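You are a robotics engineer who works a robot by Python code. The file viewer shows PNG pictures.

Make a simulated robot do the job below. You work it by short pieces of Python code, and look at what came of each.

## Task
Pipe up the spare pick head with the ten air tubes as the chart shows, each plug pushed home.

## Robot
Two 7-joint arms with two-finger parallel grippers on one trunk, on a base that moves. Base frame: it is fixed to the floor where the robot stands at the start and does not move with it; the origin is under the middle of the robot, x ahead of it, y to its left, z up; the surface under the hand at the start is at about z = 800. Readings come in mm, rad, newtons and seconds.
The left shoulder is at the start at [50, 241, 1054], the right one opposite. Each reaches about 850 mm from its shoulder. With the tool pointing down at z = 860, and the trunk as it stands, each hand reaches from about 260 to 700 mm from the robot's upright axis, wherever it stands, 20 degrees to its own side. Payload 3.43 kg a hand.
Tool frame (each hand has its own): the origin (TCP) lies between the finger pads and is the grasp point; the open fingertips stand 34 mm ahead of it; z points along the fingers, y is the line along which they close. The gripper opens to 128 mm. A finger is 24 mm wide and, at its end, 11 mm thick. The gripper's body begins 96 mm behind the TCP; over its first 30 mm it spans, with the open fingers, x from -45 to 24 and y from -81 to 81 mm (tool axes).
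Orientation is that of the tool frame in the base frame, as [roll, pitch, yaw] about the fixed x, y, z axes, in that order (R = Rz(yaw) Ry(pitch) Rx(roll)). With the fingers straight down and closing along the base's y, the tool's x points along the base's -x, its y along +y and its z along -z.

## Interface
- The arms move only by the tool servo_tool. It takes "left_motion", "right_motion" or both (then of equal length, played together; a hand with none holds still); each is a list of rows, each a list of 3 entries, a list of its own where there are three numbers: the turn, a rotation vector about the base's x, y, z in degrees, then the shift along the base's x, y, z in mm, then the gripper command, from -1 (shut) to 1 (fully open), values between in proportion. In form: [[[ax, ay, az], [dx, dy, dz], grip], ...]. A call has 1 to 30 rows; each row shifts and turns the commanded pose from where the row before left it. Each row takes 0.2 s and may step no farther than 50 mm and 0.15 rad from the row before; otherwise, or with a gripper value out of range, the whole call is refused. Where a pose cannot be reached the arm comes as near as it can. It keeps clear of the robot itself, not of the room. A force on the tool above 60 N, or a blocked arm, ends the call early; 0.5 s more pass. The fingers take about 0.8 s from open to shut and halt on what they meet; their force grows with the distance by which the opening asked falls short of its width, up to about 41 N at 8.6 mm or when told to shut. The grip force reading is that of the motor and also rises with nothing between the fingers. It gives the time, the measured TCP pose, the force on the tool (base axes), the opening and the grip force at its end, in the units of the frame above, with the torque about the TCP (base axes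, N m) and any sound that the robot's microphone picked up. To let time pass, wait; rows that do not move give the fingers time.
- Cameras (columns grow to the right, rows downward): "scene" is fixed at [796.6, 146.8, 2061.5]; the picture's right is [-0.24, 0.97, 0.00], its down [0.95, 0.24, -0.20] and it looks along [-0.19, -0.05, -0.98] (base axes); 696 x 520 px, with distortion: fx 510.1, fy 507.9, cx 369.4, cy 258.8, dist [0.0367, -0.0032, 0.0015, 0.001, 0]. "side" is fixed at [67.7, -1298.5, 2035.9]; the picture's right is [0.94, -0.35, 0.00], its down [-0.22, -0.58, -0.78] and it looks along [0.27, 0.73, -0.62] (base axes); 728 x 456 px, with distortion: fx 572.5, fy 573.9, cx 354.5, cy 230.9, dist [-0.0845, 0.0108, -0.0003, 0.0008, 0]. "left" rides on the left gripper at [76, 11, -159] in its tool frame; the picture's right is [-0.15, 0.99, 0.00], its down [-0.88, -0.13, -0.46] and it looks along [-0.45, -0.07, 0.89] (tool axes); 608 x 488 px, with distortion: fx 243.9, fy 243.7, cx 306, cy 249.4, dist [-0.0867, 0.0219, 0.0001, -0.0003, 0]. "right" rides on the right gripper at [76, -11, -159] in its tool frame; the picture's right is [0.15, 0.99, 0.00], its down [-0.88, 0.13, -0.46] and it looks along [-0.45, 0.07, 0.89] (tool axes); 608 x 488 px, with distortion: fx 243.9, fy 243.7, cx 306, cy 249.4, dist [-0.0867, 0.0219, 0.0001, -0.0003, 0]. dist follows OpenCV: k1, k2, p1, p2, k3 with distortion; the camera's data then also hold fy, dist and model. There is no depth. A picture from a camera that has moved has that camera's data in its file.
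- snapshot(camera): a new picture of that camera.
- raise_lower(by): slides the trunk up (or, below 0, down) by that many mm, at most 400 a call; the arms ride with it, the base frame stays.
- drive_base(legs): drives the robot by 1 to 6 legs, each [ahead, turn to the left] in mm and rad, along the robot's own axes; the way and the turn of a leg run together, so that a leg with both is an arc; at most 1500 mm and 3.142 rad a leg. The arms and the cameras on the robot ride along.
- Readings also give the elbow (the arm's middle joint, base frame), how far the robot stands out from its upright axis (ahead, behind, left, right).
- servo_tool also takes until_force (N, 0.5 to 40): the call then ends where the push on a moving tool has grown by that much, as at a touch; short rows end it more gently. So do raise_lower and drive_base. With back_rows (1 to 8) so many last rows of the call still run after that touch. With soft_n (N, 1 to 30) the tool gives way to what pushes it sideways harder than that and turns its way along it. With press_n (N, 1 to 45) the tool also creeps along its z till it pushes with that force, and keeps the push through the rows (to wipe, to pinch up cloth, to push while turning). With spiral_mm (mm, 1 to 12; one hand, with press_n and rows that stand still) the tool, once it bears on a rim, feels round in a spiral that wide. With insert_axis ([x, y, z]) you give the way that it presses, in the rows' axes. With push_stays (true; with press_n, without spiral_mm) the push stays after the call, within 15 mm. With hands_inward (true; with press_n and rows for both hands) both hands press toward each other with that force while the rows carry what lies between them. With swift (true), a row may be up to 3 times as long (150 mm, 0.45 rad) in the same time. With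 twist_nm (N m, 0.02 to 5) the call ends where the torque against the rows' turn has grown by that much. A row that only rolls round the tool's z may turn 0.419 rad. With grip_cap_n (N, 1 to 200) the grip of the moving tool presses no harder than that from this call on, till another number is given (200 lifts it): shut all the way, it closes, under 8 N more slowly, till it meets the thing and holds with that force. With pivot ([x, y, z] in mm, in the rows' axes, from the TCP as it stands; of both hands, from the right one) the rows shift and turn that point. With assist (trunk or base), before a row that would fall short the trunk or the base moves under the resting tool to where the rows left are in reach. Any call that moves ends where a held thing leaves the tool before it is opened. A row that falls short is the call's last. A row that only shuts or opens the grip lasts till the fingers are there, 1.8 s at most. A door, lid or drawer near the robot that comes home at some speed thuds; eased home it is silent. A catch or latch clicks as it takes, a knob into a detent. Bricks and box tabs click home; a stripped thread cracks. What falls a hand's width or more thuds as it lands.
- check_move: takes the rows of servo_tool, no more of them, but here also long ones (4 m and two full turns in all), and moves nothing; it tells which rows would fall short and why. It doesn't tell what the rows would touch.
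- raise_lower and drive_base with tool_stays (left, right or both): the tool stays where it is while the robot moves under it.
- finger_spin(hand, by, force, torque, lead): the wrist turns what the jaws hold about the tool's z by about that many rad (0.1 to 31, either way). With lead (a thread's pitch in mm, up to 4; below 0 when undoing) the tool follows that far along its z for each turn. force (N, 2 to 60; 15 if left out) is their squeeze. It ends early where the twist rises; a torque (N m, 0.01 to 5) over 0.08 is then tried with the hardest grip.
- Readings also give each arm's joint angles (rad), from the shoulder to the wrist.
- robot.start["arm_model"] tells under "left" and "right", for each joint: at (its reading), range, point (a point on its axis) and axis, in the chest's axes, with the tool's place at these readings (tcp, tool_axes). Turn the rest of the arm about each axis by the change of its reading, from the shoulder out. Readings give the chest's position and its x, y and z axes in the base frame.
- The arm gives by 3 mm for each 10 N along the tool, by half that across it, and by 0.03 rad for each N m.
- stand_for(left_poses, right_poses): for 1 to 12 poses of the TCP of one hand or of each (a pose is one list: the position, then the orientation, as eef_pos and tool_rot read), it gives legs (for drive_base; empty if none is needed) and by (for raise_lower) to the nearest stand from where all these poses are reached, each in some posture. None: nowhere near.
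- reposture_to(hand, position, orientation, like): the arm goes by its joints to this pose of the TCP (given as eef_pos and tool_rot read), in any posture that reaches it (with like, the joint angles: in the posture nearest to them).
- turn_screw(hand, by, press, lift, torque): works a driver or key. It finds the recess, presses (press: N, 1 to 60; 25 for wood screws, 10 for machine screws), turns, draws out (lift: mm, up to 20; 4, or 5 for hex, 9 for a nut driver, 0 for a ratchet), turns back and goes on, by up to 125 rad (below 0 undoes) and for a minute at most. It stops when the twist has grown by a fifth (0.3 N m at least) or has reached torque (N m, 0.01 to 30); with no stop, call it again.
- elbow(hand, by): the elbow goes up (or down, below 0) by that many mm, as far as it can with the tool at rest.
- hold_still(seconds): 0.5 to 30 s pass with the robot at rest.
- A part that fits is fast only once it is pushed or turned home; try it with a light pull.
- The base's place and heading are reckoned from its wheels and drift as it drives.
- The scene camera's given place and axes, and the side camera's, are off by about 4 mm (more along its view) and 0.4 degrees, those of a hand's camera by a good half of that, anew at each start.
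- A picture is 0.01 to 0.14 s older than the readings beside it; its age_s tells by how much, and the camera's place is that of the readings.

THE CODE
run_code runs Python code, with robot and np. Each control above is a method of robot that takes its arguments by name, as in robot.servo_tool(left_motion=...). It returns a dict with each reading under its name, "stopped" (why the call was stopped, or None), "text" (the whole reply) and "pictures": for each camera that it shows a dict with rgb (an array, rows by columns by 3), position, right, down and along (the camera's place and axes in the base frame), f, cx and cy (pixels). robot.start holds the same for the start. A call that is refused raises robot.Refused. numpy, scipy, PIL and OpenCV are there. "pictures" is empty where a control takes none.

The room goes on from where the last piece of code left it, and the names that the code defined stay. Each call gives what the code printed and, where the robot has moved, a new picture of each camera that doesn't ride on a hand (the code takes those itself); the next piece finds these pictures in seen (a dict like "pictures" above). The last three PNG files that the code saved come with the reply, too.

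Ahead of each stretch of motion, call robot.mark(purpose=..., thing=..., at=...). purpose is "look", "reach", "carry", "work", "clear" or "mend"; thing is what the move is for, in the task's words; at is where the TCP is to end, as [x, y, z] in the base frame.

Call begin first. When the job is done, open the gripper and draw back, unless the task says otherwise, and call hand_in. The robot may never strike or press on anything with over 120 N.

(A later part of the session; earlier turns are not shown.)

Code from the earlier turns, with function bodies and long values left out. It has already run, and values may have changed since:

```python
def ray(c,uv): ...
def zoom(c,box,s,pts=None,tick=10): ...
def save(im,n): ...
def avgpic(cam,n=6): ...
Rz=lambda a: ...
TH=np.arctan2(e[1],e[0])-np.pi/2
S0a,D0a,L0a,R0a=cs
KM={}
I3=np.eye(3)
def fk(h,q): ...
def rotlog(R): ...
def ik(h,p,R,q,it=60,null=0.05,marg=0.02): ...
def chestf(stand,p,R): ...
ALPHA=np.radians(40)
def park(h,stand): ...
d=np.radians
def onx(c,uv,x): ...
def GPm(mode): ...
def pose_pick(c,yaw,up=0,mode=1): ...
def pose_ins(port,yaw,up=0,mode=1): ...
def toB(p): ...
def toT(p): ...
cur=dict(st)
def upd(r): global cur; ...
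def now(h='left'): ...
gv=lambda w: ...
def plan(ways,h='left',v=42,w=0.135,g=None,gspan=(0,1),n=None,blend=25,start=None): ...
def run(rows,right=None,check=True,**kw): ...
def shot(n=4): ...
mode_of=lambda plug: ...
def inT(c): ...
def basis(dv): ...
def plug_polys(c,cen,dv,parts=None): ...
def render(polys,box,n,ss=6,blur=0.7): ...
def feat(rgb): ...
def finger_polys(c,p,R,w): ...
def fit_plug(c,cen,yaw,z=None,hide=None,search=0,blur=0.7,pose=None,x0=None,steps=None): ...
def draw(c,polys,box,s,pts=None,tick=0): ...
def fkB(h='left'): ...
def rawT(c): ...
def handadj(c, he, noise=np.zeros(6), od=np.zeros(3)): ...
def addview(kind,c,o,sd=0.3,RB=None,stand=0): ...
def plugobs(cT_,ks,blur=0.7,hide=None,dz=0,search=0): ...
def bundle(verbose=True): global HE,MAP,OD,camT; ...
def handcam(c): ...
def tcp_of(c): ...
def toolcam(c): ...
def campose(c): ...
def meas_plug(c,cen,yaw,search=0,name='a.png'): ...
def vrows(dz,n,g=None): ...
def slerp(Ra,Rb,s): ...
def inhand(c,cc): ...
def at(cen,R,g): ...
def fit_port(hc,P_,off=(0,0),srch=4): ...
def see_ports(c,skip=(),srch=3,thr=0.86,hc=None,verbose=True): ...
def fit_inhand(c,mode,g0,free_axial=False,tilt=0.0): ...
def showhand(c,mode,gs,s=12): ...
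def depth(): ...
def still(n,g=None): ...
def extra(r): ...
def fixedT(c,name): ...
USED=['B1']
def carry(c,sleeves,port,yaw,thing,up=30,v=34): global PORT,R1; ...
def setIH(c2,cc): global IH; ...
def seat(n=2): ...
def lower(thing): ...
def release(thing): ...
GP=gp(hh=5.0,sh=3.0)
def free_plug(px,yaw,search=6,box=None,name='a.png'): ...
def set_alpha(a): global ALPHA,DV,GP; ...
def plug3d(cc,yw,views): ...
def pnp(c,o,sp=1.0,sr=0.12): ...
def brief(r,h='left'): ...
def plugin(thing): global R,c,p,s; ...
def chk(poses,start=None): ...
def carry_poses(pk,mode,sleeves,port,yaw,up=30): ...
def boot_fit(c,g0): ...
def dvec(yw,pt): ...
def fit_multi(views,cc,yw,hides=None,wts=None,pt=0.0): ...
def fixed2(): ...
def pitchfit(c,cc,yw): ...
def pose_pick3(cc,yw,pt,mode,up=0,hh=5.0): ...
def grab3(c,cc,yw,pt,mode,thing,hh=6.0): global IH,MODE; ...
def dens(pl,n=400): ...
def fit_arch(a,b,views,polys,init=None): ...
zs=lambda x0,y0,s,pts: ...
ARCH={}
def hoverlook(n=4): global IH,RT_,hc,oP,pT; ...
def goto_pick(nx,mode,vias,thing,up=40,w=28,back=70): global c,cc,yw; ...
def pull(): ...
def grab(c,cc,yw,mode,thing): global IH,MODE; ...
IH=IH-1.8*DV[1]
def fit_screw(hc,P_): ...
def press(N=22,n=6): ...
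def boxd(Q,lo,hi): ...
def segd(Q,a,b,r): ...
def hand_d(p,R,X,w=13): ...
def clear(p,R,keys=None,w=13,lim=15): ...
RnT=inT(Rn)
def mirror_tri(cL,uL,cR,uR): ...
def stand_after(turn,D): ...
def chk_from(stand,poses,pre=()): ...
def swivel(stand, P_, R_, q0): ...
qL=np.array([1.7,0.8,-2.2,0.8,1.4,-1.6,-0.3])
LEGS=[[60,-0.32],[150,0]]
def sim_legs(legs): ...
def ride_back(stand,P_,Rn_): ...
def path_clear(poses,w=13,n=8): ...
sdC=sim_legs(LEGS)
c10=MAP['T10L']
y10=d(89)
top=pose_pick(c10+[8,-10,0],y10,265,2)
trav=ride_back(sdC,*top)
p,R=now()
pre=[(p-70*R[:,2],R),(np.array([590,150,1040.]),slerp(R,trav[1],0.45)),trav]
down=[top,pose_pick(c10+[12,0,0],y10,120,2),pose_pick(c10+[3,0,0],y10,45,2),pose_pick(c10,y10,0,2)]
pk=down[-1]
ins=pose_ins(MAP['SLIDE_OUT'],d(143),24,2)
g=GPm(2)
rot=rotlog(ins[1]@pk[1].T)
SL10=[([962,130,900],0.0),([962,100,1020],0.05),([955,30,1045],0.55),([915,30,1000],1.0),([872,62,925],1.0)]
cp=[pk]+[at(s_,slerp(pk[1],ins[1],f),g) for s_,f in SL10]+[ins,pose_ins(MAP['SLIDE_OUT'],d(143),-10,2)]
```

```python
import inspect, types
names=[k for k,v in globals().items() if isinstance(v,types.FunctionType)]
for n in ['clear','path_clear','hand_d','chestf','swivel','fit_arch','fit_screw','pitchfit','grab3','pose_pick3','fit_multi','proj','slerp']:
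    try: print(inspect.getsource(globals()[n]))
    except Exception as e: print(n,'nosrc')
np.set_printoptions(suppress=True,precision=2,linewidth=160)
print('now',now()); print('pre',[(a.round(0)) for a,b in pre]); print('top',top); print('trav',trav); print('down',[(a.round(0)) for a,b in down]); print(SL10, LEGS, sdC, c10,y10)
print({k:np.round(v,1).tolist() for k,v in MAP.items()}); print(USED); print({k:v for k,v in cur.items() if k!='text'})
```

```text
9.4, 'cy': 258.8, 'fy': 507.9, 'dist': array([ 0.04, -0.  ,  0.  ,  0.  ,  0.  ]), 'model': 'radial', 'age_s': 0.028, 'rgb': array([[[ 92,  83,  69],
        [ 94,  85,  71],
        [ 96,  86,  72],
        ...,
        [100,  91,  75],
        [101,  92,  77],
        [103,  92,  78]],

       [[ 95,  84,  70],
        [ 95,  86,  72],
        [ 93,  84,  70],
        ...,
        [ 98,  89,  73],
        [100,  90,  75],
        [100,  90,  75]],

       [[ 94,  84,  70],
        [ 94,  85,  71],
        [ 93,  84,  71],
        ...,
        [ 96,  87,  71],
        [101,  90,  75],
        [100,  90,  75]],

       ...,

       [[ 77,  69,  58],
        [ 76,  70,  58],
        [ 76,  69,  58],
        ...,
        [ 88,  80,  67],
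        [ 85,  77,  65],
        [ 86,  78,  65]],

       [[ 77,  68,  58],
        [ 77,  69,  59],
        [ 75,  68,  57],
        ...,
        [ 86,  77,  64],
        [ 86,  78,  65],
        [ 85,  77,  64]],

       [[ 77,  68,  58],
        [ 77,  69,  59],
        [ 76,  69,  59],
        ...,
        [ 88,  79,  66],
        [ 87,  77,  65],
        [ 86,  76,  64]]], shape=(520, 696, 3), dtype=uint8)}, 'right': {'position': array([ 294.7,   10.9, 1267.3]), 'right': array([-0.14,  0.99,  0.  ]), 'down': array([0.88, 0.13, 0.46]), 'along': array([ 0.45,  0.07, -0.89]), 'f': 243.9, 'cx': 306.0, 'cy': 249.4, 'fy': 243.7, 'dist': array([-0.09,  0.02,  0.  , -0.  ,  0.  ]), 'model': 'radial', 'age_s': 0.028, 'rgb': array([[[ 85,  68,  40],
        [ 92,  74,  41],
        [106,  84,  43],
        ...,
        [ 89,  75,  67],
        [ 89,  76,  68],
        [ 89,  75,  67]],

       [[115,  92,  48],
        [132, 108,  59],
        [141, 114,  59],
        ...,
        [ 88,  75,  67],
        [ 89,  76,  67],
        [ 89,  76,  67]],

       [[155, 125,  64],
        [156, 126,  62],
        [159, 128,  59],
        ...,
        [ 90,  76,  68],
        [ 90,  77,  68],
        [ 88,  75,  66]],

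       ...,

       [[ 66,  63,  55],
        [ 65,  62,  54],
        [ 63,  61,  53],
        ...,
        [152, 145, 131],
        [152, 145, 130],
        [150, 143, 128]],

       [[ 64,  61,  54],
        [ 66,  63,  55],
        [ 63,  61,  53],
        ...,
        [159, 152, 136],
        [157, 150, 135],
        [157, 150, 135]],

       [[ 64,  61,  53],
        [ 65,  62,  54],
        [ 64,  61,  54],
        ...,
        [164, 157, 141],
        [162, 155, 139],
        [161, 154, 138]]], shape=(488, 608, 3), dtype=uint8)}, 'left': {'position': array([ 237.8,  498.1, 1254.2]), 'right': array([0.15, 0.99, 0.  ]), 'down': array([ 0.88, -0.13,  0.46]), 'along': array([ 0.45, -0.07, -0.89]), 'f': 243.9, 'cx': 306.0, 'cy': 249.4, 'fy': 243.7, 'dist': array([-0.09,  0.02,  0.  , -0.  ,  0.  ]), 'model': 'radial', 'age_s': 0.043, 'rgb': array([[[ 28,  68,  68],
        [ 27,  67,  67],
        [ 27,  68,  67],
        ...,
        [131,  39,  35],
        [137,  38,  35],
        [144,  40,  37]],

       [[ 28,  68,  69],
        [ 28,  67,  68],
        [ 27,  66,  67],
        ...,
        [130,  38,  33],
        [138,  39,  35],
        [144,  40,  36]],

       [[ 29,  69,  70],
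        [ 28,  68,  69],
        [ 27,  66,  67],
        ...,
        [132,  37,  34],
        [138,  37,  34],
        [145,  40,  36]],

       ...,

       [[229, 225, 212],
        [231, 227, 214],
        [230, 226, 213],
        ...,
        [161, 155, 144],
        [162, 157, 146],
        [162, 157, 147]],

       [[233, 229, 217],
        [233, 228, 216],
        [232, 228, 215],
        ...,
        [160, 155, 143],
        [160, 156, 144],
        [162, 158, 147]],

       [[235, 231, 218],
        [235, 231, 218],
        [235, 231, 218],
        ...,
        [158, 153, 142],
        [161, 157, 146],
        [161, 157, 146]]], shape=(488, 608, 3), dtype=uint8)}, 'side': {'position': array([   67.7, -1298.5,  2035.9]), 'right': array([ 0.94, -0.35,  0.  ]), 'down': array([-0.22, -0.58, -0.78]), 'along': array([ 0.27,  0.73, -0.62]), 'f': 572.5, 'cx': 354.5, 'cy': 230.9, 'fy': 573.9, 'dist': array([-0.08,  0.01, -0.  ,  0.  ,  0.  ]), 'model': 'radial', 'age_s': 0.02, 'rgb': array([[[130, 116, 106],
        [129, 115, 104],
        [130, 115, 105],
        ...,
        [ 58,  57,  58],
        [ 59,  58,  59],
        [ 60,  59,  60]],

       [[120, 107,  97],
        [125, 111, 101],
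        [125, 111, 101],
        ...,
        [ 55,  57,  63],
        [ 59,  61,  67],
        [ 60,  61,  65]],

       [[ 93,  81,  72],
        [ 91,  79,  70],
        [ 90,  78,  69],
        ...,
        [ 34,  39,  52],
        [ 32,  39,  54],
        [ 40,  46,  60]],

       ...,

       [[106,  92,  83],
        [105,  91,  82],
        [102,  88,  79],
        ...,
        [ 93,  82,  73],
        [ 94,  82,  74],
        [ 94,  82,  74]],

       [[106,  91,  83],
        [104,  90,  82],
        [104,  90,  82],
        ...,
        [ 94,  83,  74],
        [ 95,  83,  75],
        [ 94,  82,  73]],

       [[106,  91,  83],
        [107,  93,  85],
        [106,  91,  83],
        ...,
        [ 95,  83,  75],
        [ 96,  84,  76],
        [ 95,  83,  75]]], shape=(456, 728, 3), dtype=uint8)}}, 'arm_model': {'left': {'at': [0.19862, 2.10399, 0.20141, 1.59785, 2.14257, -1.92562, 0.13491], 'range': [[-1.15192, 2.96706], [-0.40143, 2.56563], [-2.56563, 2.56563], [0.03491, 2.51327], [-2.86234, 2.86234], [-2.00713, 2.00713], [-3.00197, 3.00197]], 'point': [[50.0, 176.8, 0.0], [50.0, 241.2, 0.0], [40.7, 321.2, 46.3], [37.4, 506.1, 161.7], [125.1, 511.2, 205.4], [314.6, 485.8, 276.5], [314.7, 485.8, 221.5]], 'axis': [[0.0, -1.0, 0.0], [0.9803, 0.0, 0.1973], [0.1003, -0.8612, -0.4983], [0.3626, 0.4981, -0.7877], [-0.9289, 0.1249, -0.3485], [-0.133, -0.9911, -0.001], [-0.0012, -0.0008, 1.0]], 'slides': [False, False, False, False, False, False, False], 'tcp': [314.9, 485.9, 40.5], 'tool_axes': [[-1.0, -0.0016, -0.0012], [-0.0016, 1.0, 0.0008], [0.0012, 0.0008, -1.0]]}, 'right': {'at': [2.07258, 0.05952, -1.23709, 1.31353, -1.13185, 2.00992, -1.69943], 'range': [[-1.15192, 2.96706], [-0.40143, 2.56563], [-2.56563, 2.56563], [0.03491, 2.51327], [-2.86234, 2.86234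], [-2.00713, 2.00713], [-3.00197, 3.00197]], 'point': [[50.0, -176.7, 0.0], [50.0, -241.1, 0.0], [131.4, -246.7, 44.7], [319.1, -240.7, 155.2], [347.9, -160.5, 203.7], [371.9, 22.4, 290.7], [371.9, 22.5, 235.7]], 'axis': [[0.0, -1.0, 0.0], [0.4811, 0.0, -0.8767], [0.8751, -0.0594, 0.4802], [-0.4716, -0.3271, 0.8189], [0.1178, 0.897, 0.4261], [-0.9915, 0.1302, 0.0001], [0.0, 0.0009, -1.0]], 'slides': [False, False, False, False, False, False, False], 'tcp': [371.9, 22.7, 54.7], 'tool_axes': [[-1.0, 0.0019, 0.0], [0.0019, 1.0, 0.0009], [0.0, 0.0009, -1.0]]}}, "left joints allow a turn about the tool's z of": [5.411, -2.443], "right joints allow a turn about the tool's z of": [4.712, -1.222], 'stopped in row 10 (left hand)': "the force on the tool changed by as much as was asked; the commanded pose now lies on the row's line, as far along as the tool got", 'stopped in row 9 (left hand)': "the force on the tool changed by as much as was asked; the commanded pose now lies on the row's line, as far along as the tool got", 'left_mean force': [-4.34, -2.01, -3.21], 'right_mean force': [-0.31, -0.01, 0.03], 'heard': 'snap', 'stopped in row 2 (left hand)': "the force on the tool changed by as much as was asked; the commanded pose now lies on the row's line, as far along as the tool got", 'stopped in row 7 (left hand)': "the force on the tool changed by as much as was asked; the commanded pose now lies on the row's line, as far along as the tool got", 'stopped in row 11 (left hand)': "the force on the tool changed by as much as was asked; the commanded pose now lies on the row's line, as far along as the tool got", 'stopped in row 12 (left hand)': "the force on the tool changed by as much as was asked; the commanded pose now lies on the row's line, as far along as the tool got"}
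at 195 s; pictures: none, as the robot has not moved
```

```python
print('now',now()); print('pre',[(a.round(0)) for a,b in pre]); print('top',top); print('trav',trav); print('down',[(a.round(0)) for a,b in down]); print(SL10, LEGS, sdC, c10,y10)
print({k:np.round(v,1).tolist() for k,v in MAP.items()}); print(USED)
```

```text
now (array([656.1 , -34.12, 891.9 ]), array([[-0.7 , -0.05,  0.71],
       [-0.03,  1.  ,  0.04],
       [-0.71,  0.  , -0.7 ]]))
pre [array([606., -37., 941.]), array([ 590.,  150., 1040.]), array([ 675.,  453., 1096.])]
top (array([ 959.9 ,  108.79, 1095.92]), array([[-0.01, -1.  ,  0.01],
       [-0.57,  0.02,  0.82],
       [-0.82, -0.  , -0.57]]))
trav (array([ 674.6 ,  452.67, 1095.92]), array([[ 0.17, -0.95, -0.24],
       [-0.55, -0.3 ,  0.78],
       [-0.82, -0.  , -0.57]]))
down [array([ 960.,  109., 1096.]), array([964., 119., 951.]), array([955., 119., 876.]), array([952., 119., 831.])]
[([962, 130, 900], 0.0), ([962, 100, 1020], 0.05), ([955, 30, 1045], 0.55), ([915, 30, 1000], 1.0), ([872, 62, 925], 1.0)] [[60, -0.32], [150, 0]] (np.float64(237.5278392303404), np.float64(-161.48637980193237), np.float64(-0.7182882619082231), 1169.8) [952.32 142.76 806.59] 1.5533430342749532
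{'A1': [681.2, 105.4, 857.9], 'B1': [717.4, 105.4, 857.9], 'A2': [681.1, 71.3, 857.9], 'B2': [717.4, 71.2, 857.9], 'A3': [681.1, 37.1, 857.9], 'B3': [717.4, 37.1, 857.9], 'A4': [681.1, 3.0, 857.9], 'B4': [717.3, 3.0, 857.9], 'A5': [681.1, -31.1, 857.9], 'B5': [717.3, -31.2, 857.9], 'GATE_OUT': [696.1, -147.8, 854.8], 'GATE_IN': [696.0, -227.8, 854.8], 'GRIP_OUT': [696.1, 222.7, 854.8], 'GRIP_IN': [696.1, 302.7, 854.8], 'LIFT_OUT': [815.9, 222.4, 854.8], 'LIFT_IN': [815.9, 302.4, 854.8], 'SLIDE_OUT': [850.7, 77.5, 854.8], 'SLIDE_IN': [850.6, -2.5, 854.8], 'STAKE_OUT': [815.9, -147.5, 854.8], 'STAKE_IN': [815.9, -227.5, 854.8], 'T10L': [952.3, 142.8, 806.6], 'T10R': [944.2, -332.8, 806.6], 'T1L': [377.4, 281.0, 806.6], 'T1R': [383.4, -194.5, 806.6], 'T2L': [410.9, 383.3, 806.6], 'T2R': [402.5, -91.7, 806.6], 'T3L': [441.3, 476.9, 806.6], 'T3R': [438.5, 1.5, 806.6], 'T4L': [469.3, 278.1, 806.6], 'T4R': [470.1, -198.1, 806.6], 'T5L': [510.5, 513.7, 806.6], 'T5R': [510.4, 37.7, 806.6], 'T6L': [531.2, 377.7, 806.6], 'T6R': [530.7, -98.5, 806.6], 'T7L': [591.6, 394.4, 806.6], 'T7R': [591.7, -78.6, 806.6], 'T8L': [635.9, 542.4, 806.6], 'T8R': [563.8, 75.0, 806.6], 'T9L': [913.9, 45.3, 806.6], 'T9R': [914.2, -430.0, 806.6], 'sFL': [863.9, 354.7, 813.1], 'sFR': [863.7, -280.3, 813.1], 'sNL': [638.0, 355.1, 813.1], 'sNR': [638.5, -280.2, 813.1]}
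['B1', 'LIFT_OUT', 'SLIDE_IN', 'B4', 'STAKE_IN', 'B5', 'A1', 'LIFT_IN', 'STAKE_OUT']
at 195 s; pictures: none, as the robot has not moved
```

```python
F2=fixed2()
save(zoom(F2[0],(150,60,600,420),2.6,None,50),'a.png')
save(zoom(F2[1],(250,60,620,330),3,None,50),'b.png')
print(ALPHA, GP, IH, MODE, PORT)
```

```text
0.6108652381980153 [-6.18  0.   33.59] [-3.84  0.   34.14] 1 A5
at 195 s; pictures: a.png, b.png
```

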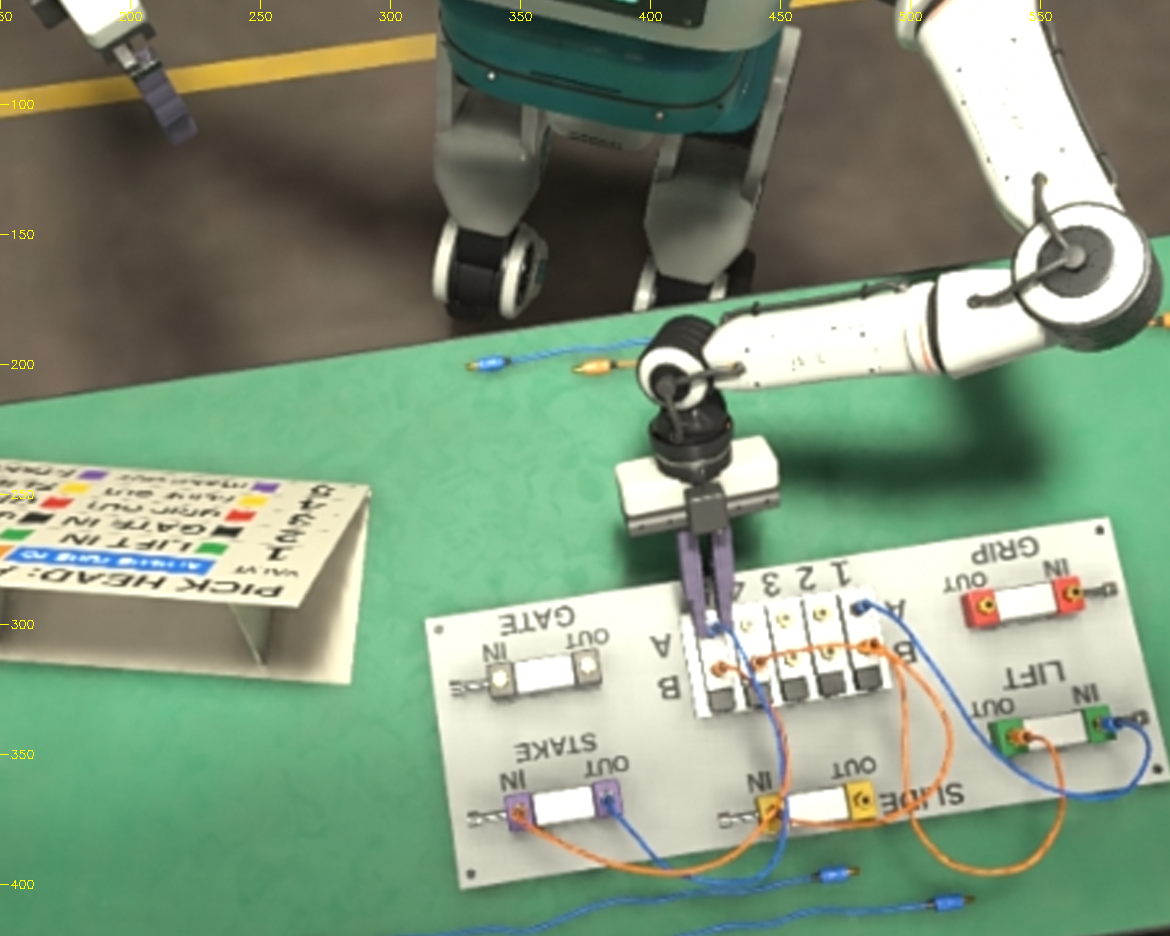

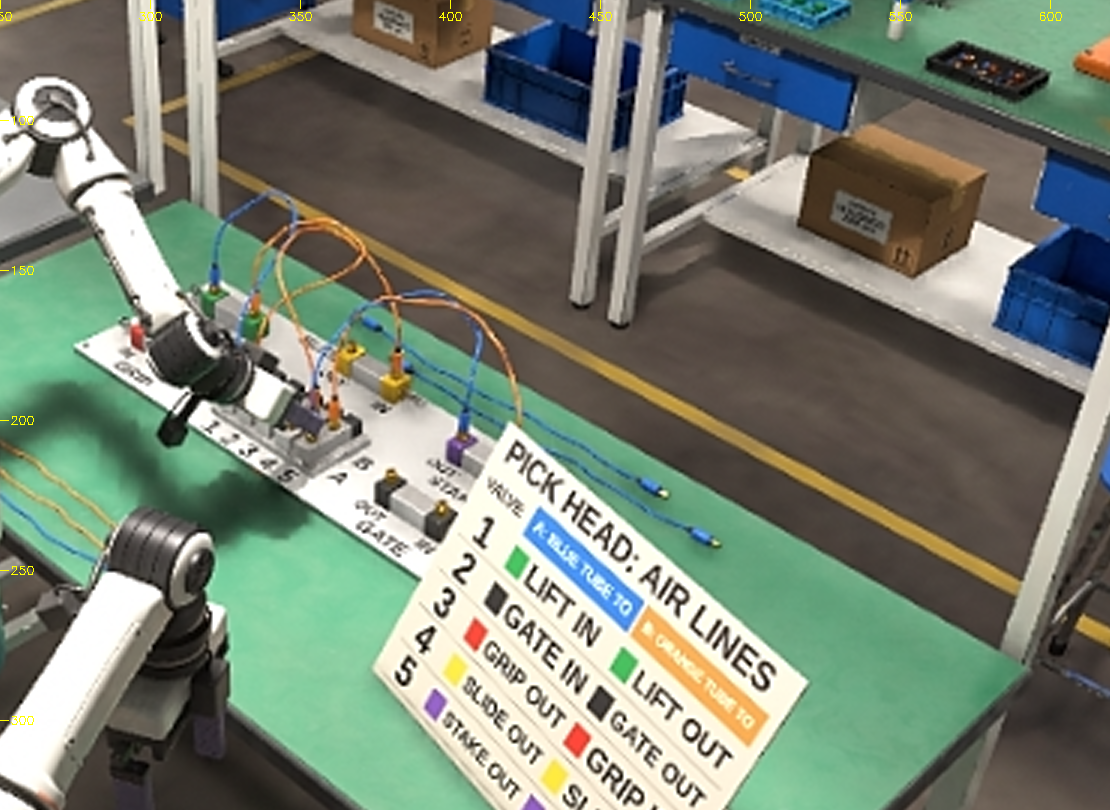

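```python
print('pre',[(a.round(0),b.round(2).tolist()) for a,b in pre]); print('down',[(a.round(0),b.round(2).tolist()) for a,b in down])
for k,C_ in ARCH.items(): print(k,C_[::8].round().astype(int).tolist())
pk=pose_pick(c10,y10,0,2)
for yaw_ in (130,135,138,141):
  for SLx in ([([962,130,900],0),([962,100,1020],.05),([955,30,1045],.5),([915,30,1000],.85),([872,62,925],1)],):
    cp=carry_poses(pk,2,SLx,'SLIDE_OUT',yaw_,up=24)
    print(yaw_,chk_from(sdC,down+cp,pre=pre[:2]))
    path_clear(cp,11)
```

```text
pre [(array([606., -37., 941.]), [[-0.7, -0.05, 0.71], [-0.03, 1.0, 0.04], [-0.71, 0.0, -0.7]]), (array([ 590.,  150., 1040.]), [[-0.44, -0.76, 0.47], [-0.47, 0.64, 0.6], [-0.76, 0.04, -0.65]]), (array([ 675.,  453., 1096.]), [[0.17, -0.95, -0.24], [-0.55, -0.3, 0.78], [-0.82, -0.0, -0.57]])]
down [(array([ 960.,  109., 1096.]), [[-0.01, -1.0, 0.01], [-0.57, 0.02, 0.82], [-0.82, -0.0, -0.57]]), (array([964., 119., 951.]), [[-0.01, -1.0, 0.01], [-0.57, 0.02, 0.82], [-0.82, -0.0, -0.57]]), (array([955., 119., 876.]), [[-0.01, -1.0, 0.01], [-0.57, 0.02, 0.82], [-0.82, -0.0, -0.57]]), (array([952., 119., 831.]), [[-0.01, -1.0, 0.01], [-0.57, 0.02, 0.82], [-0.82, -0.0, -0.57]])]
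B1 [[717, 105, 890], [736, 111, 923], [771, 109, 940], [809, 99, 948], [848, 91, 952], [887, 99, 953], [913, 128, 954], [915, 167, 960], [894, 199, 963], [860, 218, 953], [830, 225, 928], [816, 222, 892]]
B4 [[717, 3, 890], [717, 13, 928], [717, 35, 961], [723, 64, 988], [741, 94, 1007], [774, 114, 1015], [813, 116, 1017], [844, 96, 1005], [860, 67, 983], [863, 37, 957], [859, 10, 928], [851, -2, 892]]
B5 [[717, -31, 890], [730, -21, 925], [757, -5, 949], [793, 0, 964], [831, -10, 969], [861, -36, 964], [878, -72, 966], [881, -111, 959], [869, -148, 949], [851, -182, 940], [832, -213, 923], [816, -227, 892]]
A5 [[681, -31, 890], [694, -25, 926], [722, -19, 952], [758, -12, 967], [796, -6, 971], [835, -9, 967], [873, -20, 964], [894, -50, 957], [889, -88, 948], [866, -118, 939], [837, -137, 922], [816, -147, 892]]
A1 [[681, 105, 890], [696, 111, 925], [724, 122, 951], [757, 132, 971], [793, 144, 983], [828, 161, 990], [855, 188, 1000], [869, 226, 1001], [865, 260, 985], [849, 286, 959], [829, 301, 929], [816, 302, 892]]
130 ok
135 ok
138 ok
141 ok
at 195 s; pictures: scene, side
```

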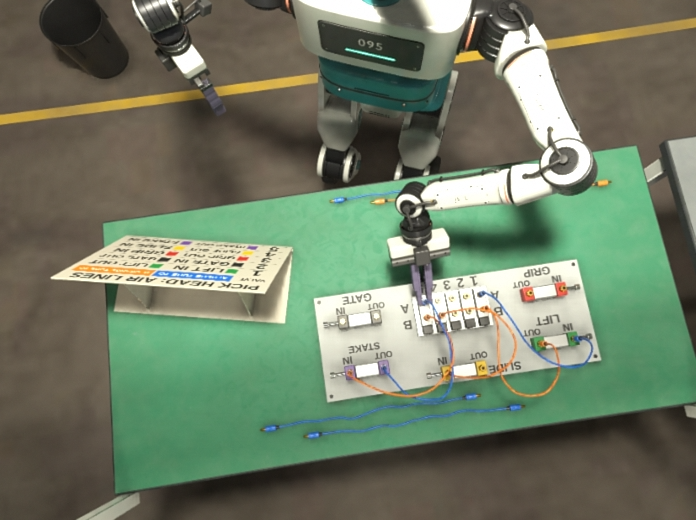

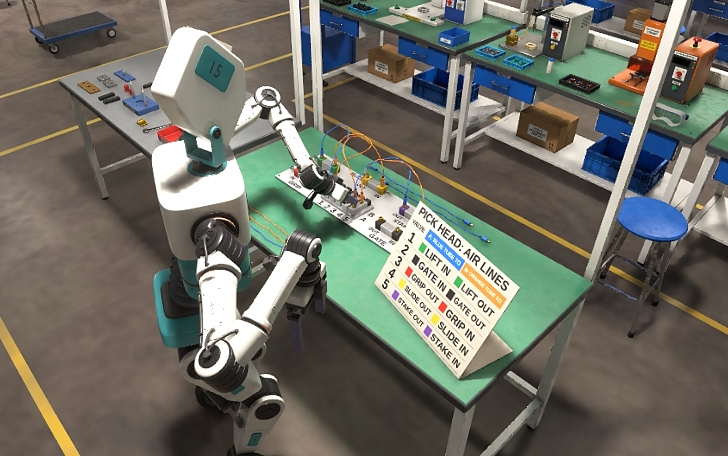

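```python
SLx=[([962,130,900],0),([962,100,1020],.05),([955,30,1045],.5),([915,30,1000],.85),([872,62,925],1)]
for yaw_ in (125,130,135,138,141,145):
    cp=carry_poses(pk,2,SLx,'SLIDE_OUT',yaw_,up=24)
    print(yaw_,path_clear(cp,11),'end',clear(*cp[-1],w=21))
print('pre',path_clear([now()]+pre,21)); print('down',path_clear(down+[pk],28))
pr,Rr=now('right'); print('right',pr,Rr[:,2],toT(cur['right_elbow']))
s0=sim_legs([]); 
for lg in ([[30,-.16]],[[60,-.32]],[[60,-.32],[75,0]],LEGS):
    sd=sim_legs(lg)
    for nm,P_ in (('rtcp',pr),('relb',toT(cur['right_elbow'])),('ltcp',trav[0])):
        pc,_=chestf(s0,P_,Rr); print(nm,(Rz(sd[2])@pc+[sd[0],sd[1],sd[3]]).round(),end=' ')
    print()
print({k:v for k,v in cur.items() if 'stands out' in k or 'reach' in k or 'robot' in k})
```

```text
125 {(0, 'A5'): ('body', 1), (4, 'B4'): ('fing', 3), (5, 'B4'): ('fing', -8), (5, 'B5'): ('body', 3), (5, 'A5'): ('body', 7), (6, 'B4'): ('fing', -8), (6, 'B5'): ('body', -20), (6, 'A5'): ('body', -21)} end {'B4': ('fing', -4), 'B5': ('body', -20), 'A5': ('body', -21)}
130 {(0, 'A5'): ('body', 1), (4, 'B4'): ('fing', 4), (5, 'B4'): ('fing', -5), (5, 'B5'): ('body', 3), (6, 'B4'): ('fing', -4), (6, 'B5'): ('body', -12), (6, 'A5'): ('body', -20)} end {'B4': ('fing', 0), 'B5': ('body', -12), 'A5': ('body', -20)}
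135 {(0, 'A5'): ('body', 1), (4, 'B4'): ('fing', 6), (5, 'B4'): ('fing', -3), (5, 'B5'): ('body', 5), (6, 'B4'): ('fing', -2), (6, 'B5'): ('body', -4), (6, 'A5'): ('body', -19)} end {'B4': ('fing', 3), 'B5': ('body', -4), 'A5': ('body', -19)}
138 {(0, 'A5'): ('body', 1), (4, 'B4'): ('fing', 7), (5, 'B4'): ('fing', -1), (6, 'B4'): ('fing', 0), (6, 'A5'): ('body', -18), (6, 'B5'): ('body', -1)} end {'B4': ('fing', 6), 'B5': ('body', -1), 'A5': ('body', -18)}
141 {(0, 'A5'): ('body', 1), (5, 'B4'): ('fing', 0), (6, 'B4'): ('fing', 1), (6, 'A5'): ('body', -14), (6, 'B5'): ('body', 2)} end {'B4': ('fing', 9), 'B5': ('body', 2), 'A5': ('body', -14)}
145 {(0, 'A5'): ('body', 1), (5, 'B4'): ('fing', 2), (6, 'B4'): ('fing', 4), (6, 'A5'): ('body', -9), (6, 'B5'): ('body', 7)} end {'B4': ('fing', 13), 'B5': ('body', 7), 'A5': ('body', -9)}
pre {(0, 'A5'): ('fing', 2)}
down {(1, 'A5'): ('body', 4), (2, 'A5'): ('neck', 1), (3, 'A5'): ('neck', 1)}
right [ 127.11 -463.37 1009.4 ] [-0.  0. -1.] [-146.36 -528.43 1134.1 ]
rtcp [  84. -480. 1009.] relb [-196. -501. 1134.] ltcp [ 771.  337. 1096.] 
rtcp [  39. -490. 1009.] relb [-241. -466. 1134.] ltcp [ 847.  208. 1096.] 
rtcp [  96. -539. 1009.] relb [-184. -515. 1134.] ltcp [ 903.  158. 1096.] 
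rtcp [ 152. -589. 1009.] relb [-128. -564. 1134.] ltcp [ 960.  109. 1096.] 
{'robot x, y, heading': [80.2, -0.1, -0.001], 'stands out': [574.0, 280.0, 470.0, 607.0]}
at 195 s; pictures: none, as the robot has not moved
```

```python
for yaw_ in (143,146,150,154):
  for f3,f4 in ((.5,.8),(.45,.75)):
    SLx=[([962,130,900],0),([962,100,1020],.05),([955,30,1045],f3),([915,30,1000],f4),([872,62,925],1)]
    cp=carry_poses(pk,2,SLx,'SLIDE_OUT',yaw_,up=24)
    print(yaw_,f3,f4,chk_from(sdC,down+cp,pre=pre[:2])[:250],path_clear(cp,11))
```

```text
143 0.5 0.8 ok {(0, 'A5'): ('body', 1), (5, 'B4'): ('fing', 1), (6, 'B4'): ('fing', 3), (6, 'A5'): ('body', -11), (6, 'B5'): ('body', 5)}
143 0.45 0.75 ok {(0, 'A5'): ('body', 1), (5, 'B4'): ('fing', 1), (6, 'B4'): ('fing', 3), (6, 'A5'): ('body', -11), (6, 'B5'): ('body', 5)}
146 0.5 0.8 ok {(0, 'A5'): ('body', 1), (5, 'B4'): ('fing', 3), (6, 'B4'): ('fing', 5), (6, 'A5'): ('body', -7)}
146 0.45 0.75 ok {(0, 'A5'): ('body', 1), (5, 'B4'): ('fing', 3), (6, 'B4'): ('fing', 5), (6, 'A5'): ('body', -7)}
150 0.5 0.8 ok {(0, 'A5'): ('body', 1), (5, 'B4'): ('fing', 5), (6, 'A5'): ('body', -3)}
150 0.45 0.75 ok {(0, 'A5'): ('body', 1), (5, 'B4'): ('fing', 5), (6, 'A5'): ('body', -3)}
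154 0.5 0.8 ok {(0, 'A5'): ('body', 1), (5, 'B4'): ('fing', 7), (6, 'A5'): ('body', 1)}
154 0.45 0.75 ok {(0, 'A5'): ('body', 1), (5, 'B4'): ('fing', 7), (6, 'A5'): ('body', 1)}
at 195 s; pictures: scene, side
```

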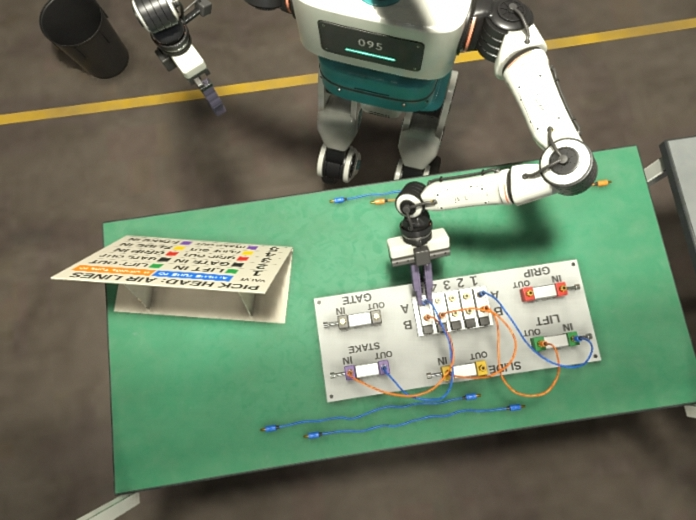

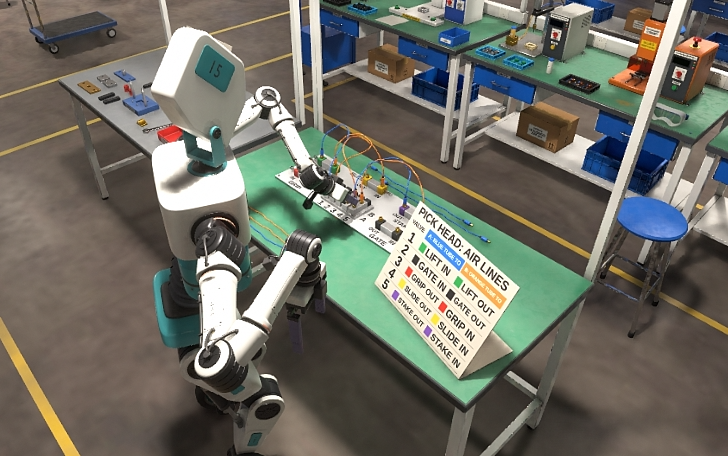

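```python
release('second blue air tube, plug in valve 5 A')
p,R=now()
robot.mark(purpose='reach',thing='third blue air tube, left plug',at=toB(pk[0]).tolist())
ways=[(p-70*R[:,2],R),pre[1],trav]
r=run(plan(ways,g=gv(28),gspan=(0.4,0.8)))
```

```text
stop:  | T [656.8 -33.1 891.4] F [ 0.4  0.3 -0.2] w 21.0 q [ 1.76  0.59 -2.18  1.99  0.73 -1.36  2.11] elb [ 518.  215. 1209.] t 196.8 {'left_mean force': [-0.27, -0.37, -0.5]}
stop:  | T [ 673.6  452.6 1099.9] F [0.2 0.4 0.5] w 28.2 q [ 2.25  1.01 -2.5   1.17  1.22 -2.    2.11] elb [ 447.  349. 1268.] t 200.8 {}
at 201 s; pictures: scene, side
```

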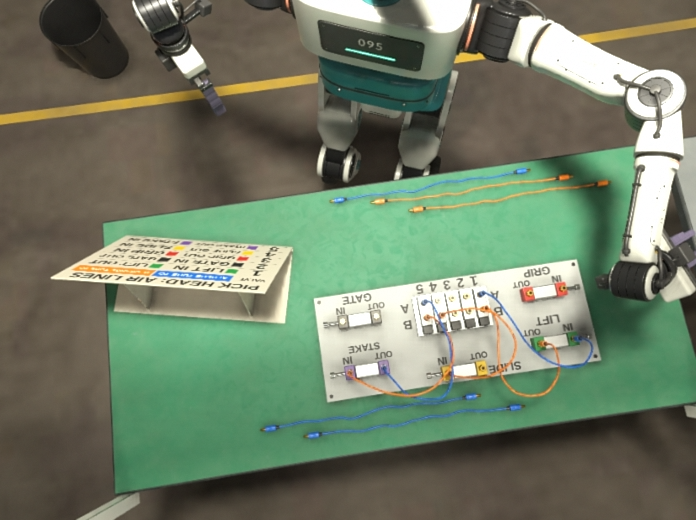

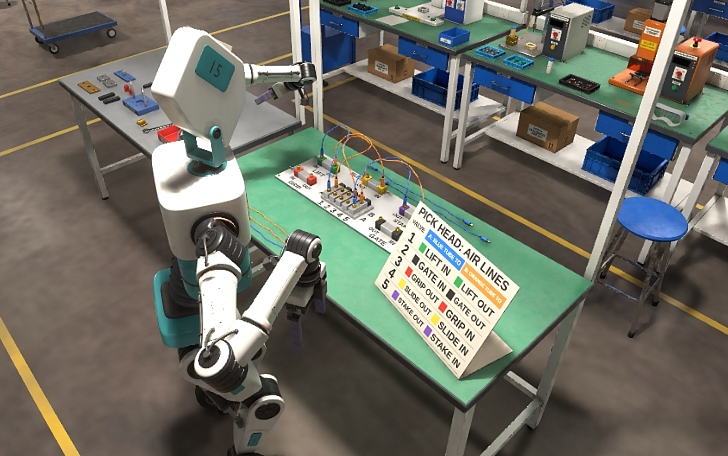

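```python
robot.mark(purpose='reach',thing='third blue air tube, left plug',at=toB(pk[0]).tolist())
r=upd(robot.drive_base(legs=LEGS)); brief(r); print(r['robot x, y, heading'],sim_legs([]))
c=shot(); save(zoom(c,(0,0,608,488),2,None,50),'a.png')
```

```text
stop: stopped in leg 2: the robot was blocked (the scanner: something stands | T [ 872.3  176.3 1099. ] F [1.5 0.  0.1] w 28.2 q [ 2.25  1.01 -2.5   1.17  1.22 -2.    2.1 ] elb [ 625.  156. 1269.] t 204.7 {'stops so far': 1}
[165.9, -19.2, -0.332] (np.float64(145.549798000511), np.float64(-81.8944827324188), np.float64(-0.7292882619082233), 1172.1)
at 205 s; pictures: scene, side, a.png
```

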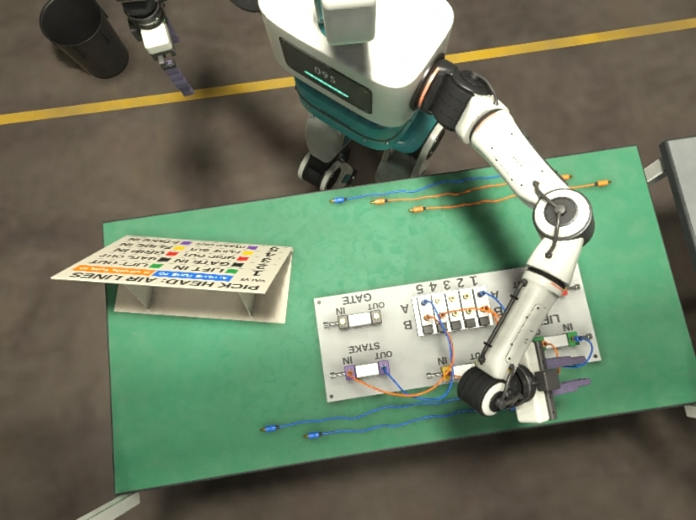

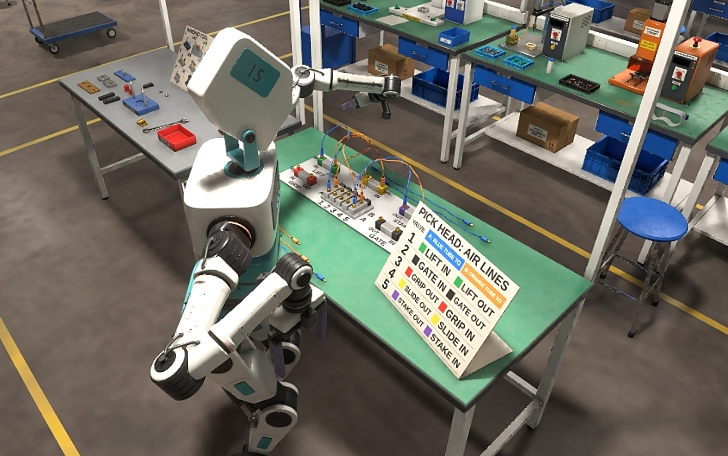

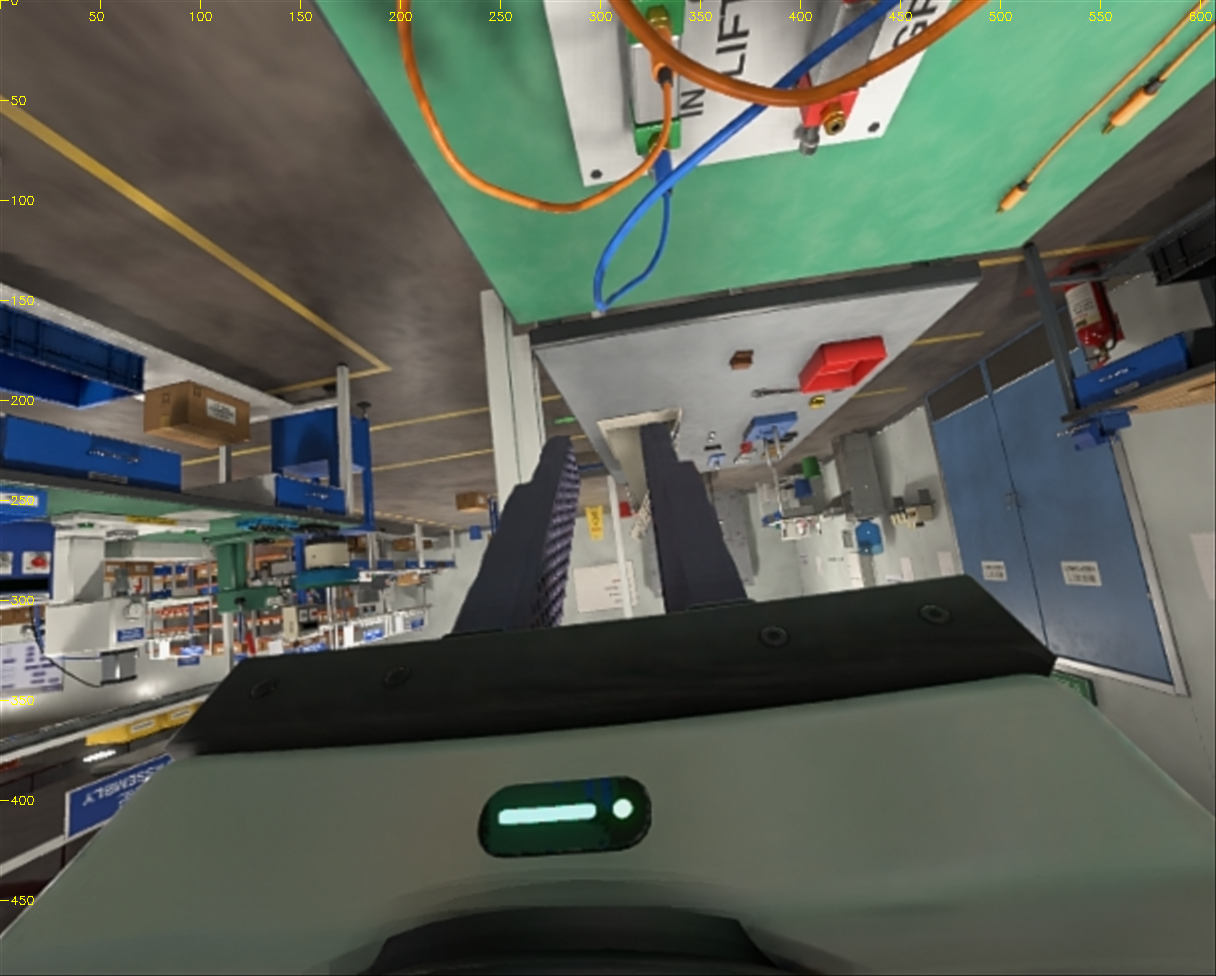

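```python
print(r['text']); print(r['stopped'])
```

```text
clock: 204.7
left_eef_pos: [736.1, 500.1, 1099.0]
left_tool_rot: [3.137, 0.967, -1.204]
left_contact_force: [1.4, 0.6, 0.1]
left_ft_torque: [0.01, -0.03, 0.01]
left_grip_width: 28.2
left_gripper_force: 0.0
left_joint angles: [2.25, 1.014, -2.496, 1.166, 1.216, -2.002, 2.105]
left_elbow: [516.0, 385.7, 1268.7]
right_eef_pos: [252.2, -448.2, 1009.1]
right_tool_rot: [-3.141, 0.0, 2.109]
right_contact_force: [-0.5, -0.7, -1.0]
right_ft_torque: [-0.01, -0.01, 0.02]
right_grip_width: 128.1
right_gripper_force: 0.0
right_joint angles: [2.112, 1.859, -1.676, 2.51, -1.314, 1.934, -1.735]
right_elbow: [-13.6, -532.3, 1134.7]
trunk travel left (down, up): [-343.0, 58.0]
robot x, y, heading: [165.9, -19.2, -0.332]
stands out: [542.0, 280.0, 719.0, 607.0]
chest position: [170.2, -19.7, 1172.1]
chest axes: [[0.9457, -0.325, 0.0], [0.325, 0.9457, 0.0], [0.0, 0.0, 1.0]]
stops so far: 1
stopped in leg 2: the robot was blocked (the scanner: something stands in the base's way); the commanded pose is now the measured one
stopped in leg 2: the robot was blocked (the scanner: something stands in the base's way); the commanded pose is now the measured one
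at 205 s; pictures: none, as the robot has not moved
```

```python
F2=fixed2()
save(zoom(F2[1],(180,220,600,456),3,None,50),'a.png')
save(zoom(F2[0],(220,0,500,240),4,None,20),'b.png')
cr=avgpic('right',3); save(zoom(cr,(0,0,608,488),2,None,50),'c.png')
```

```text
at 205 s; pictures: a.png, b.png, c.png
```

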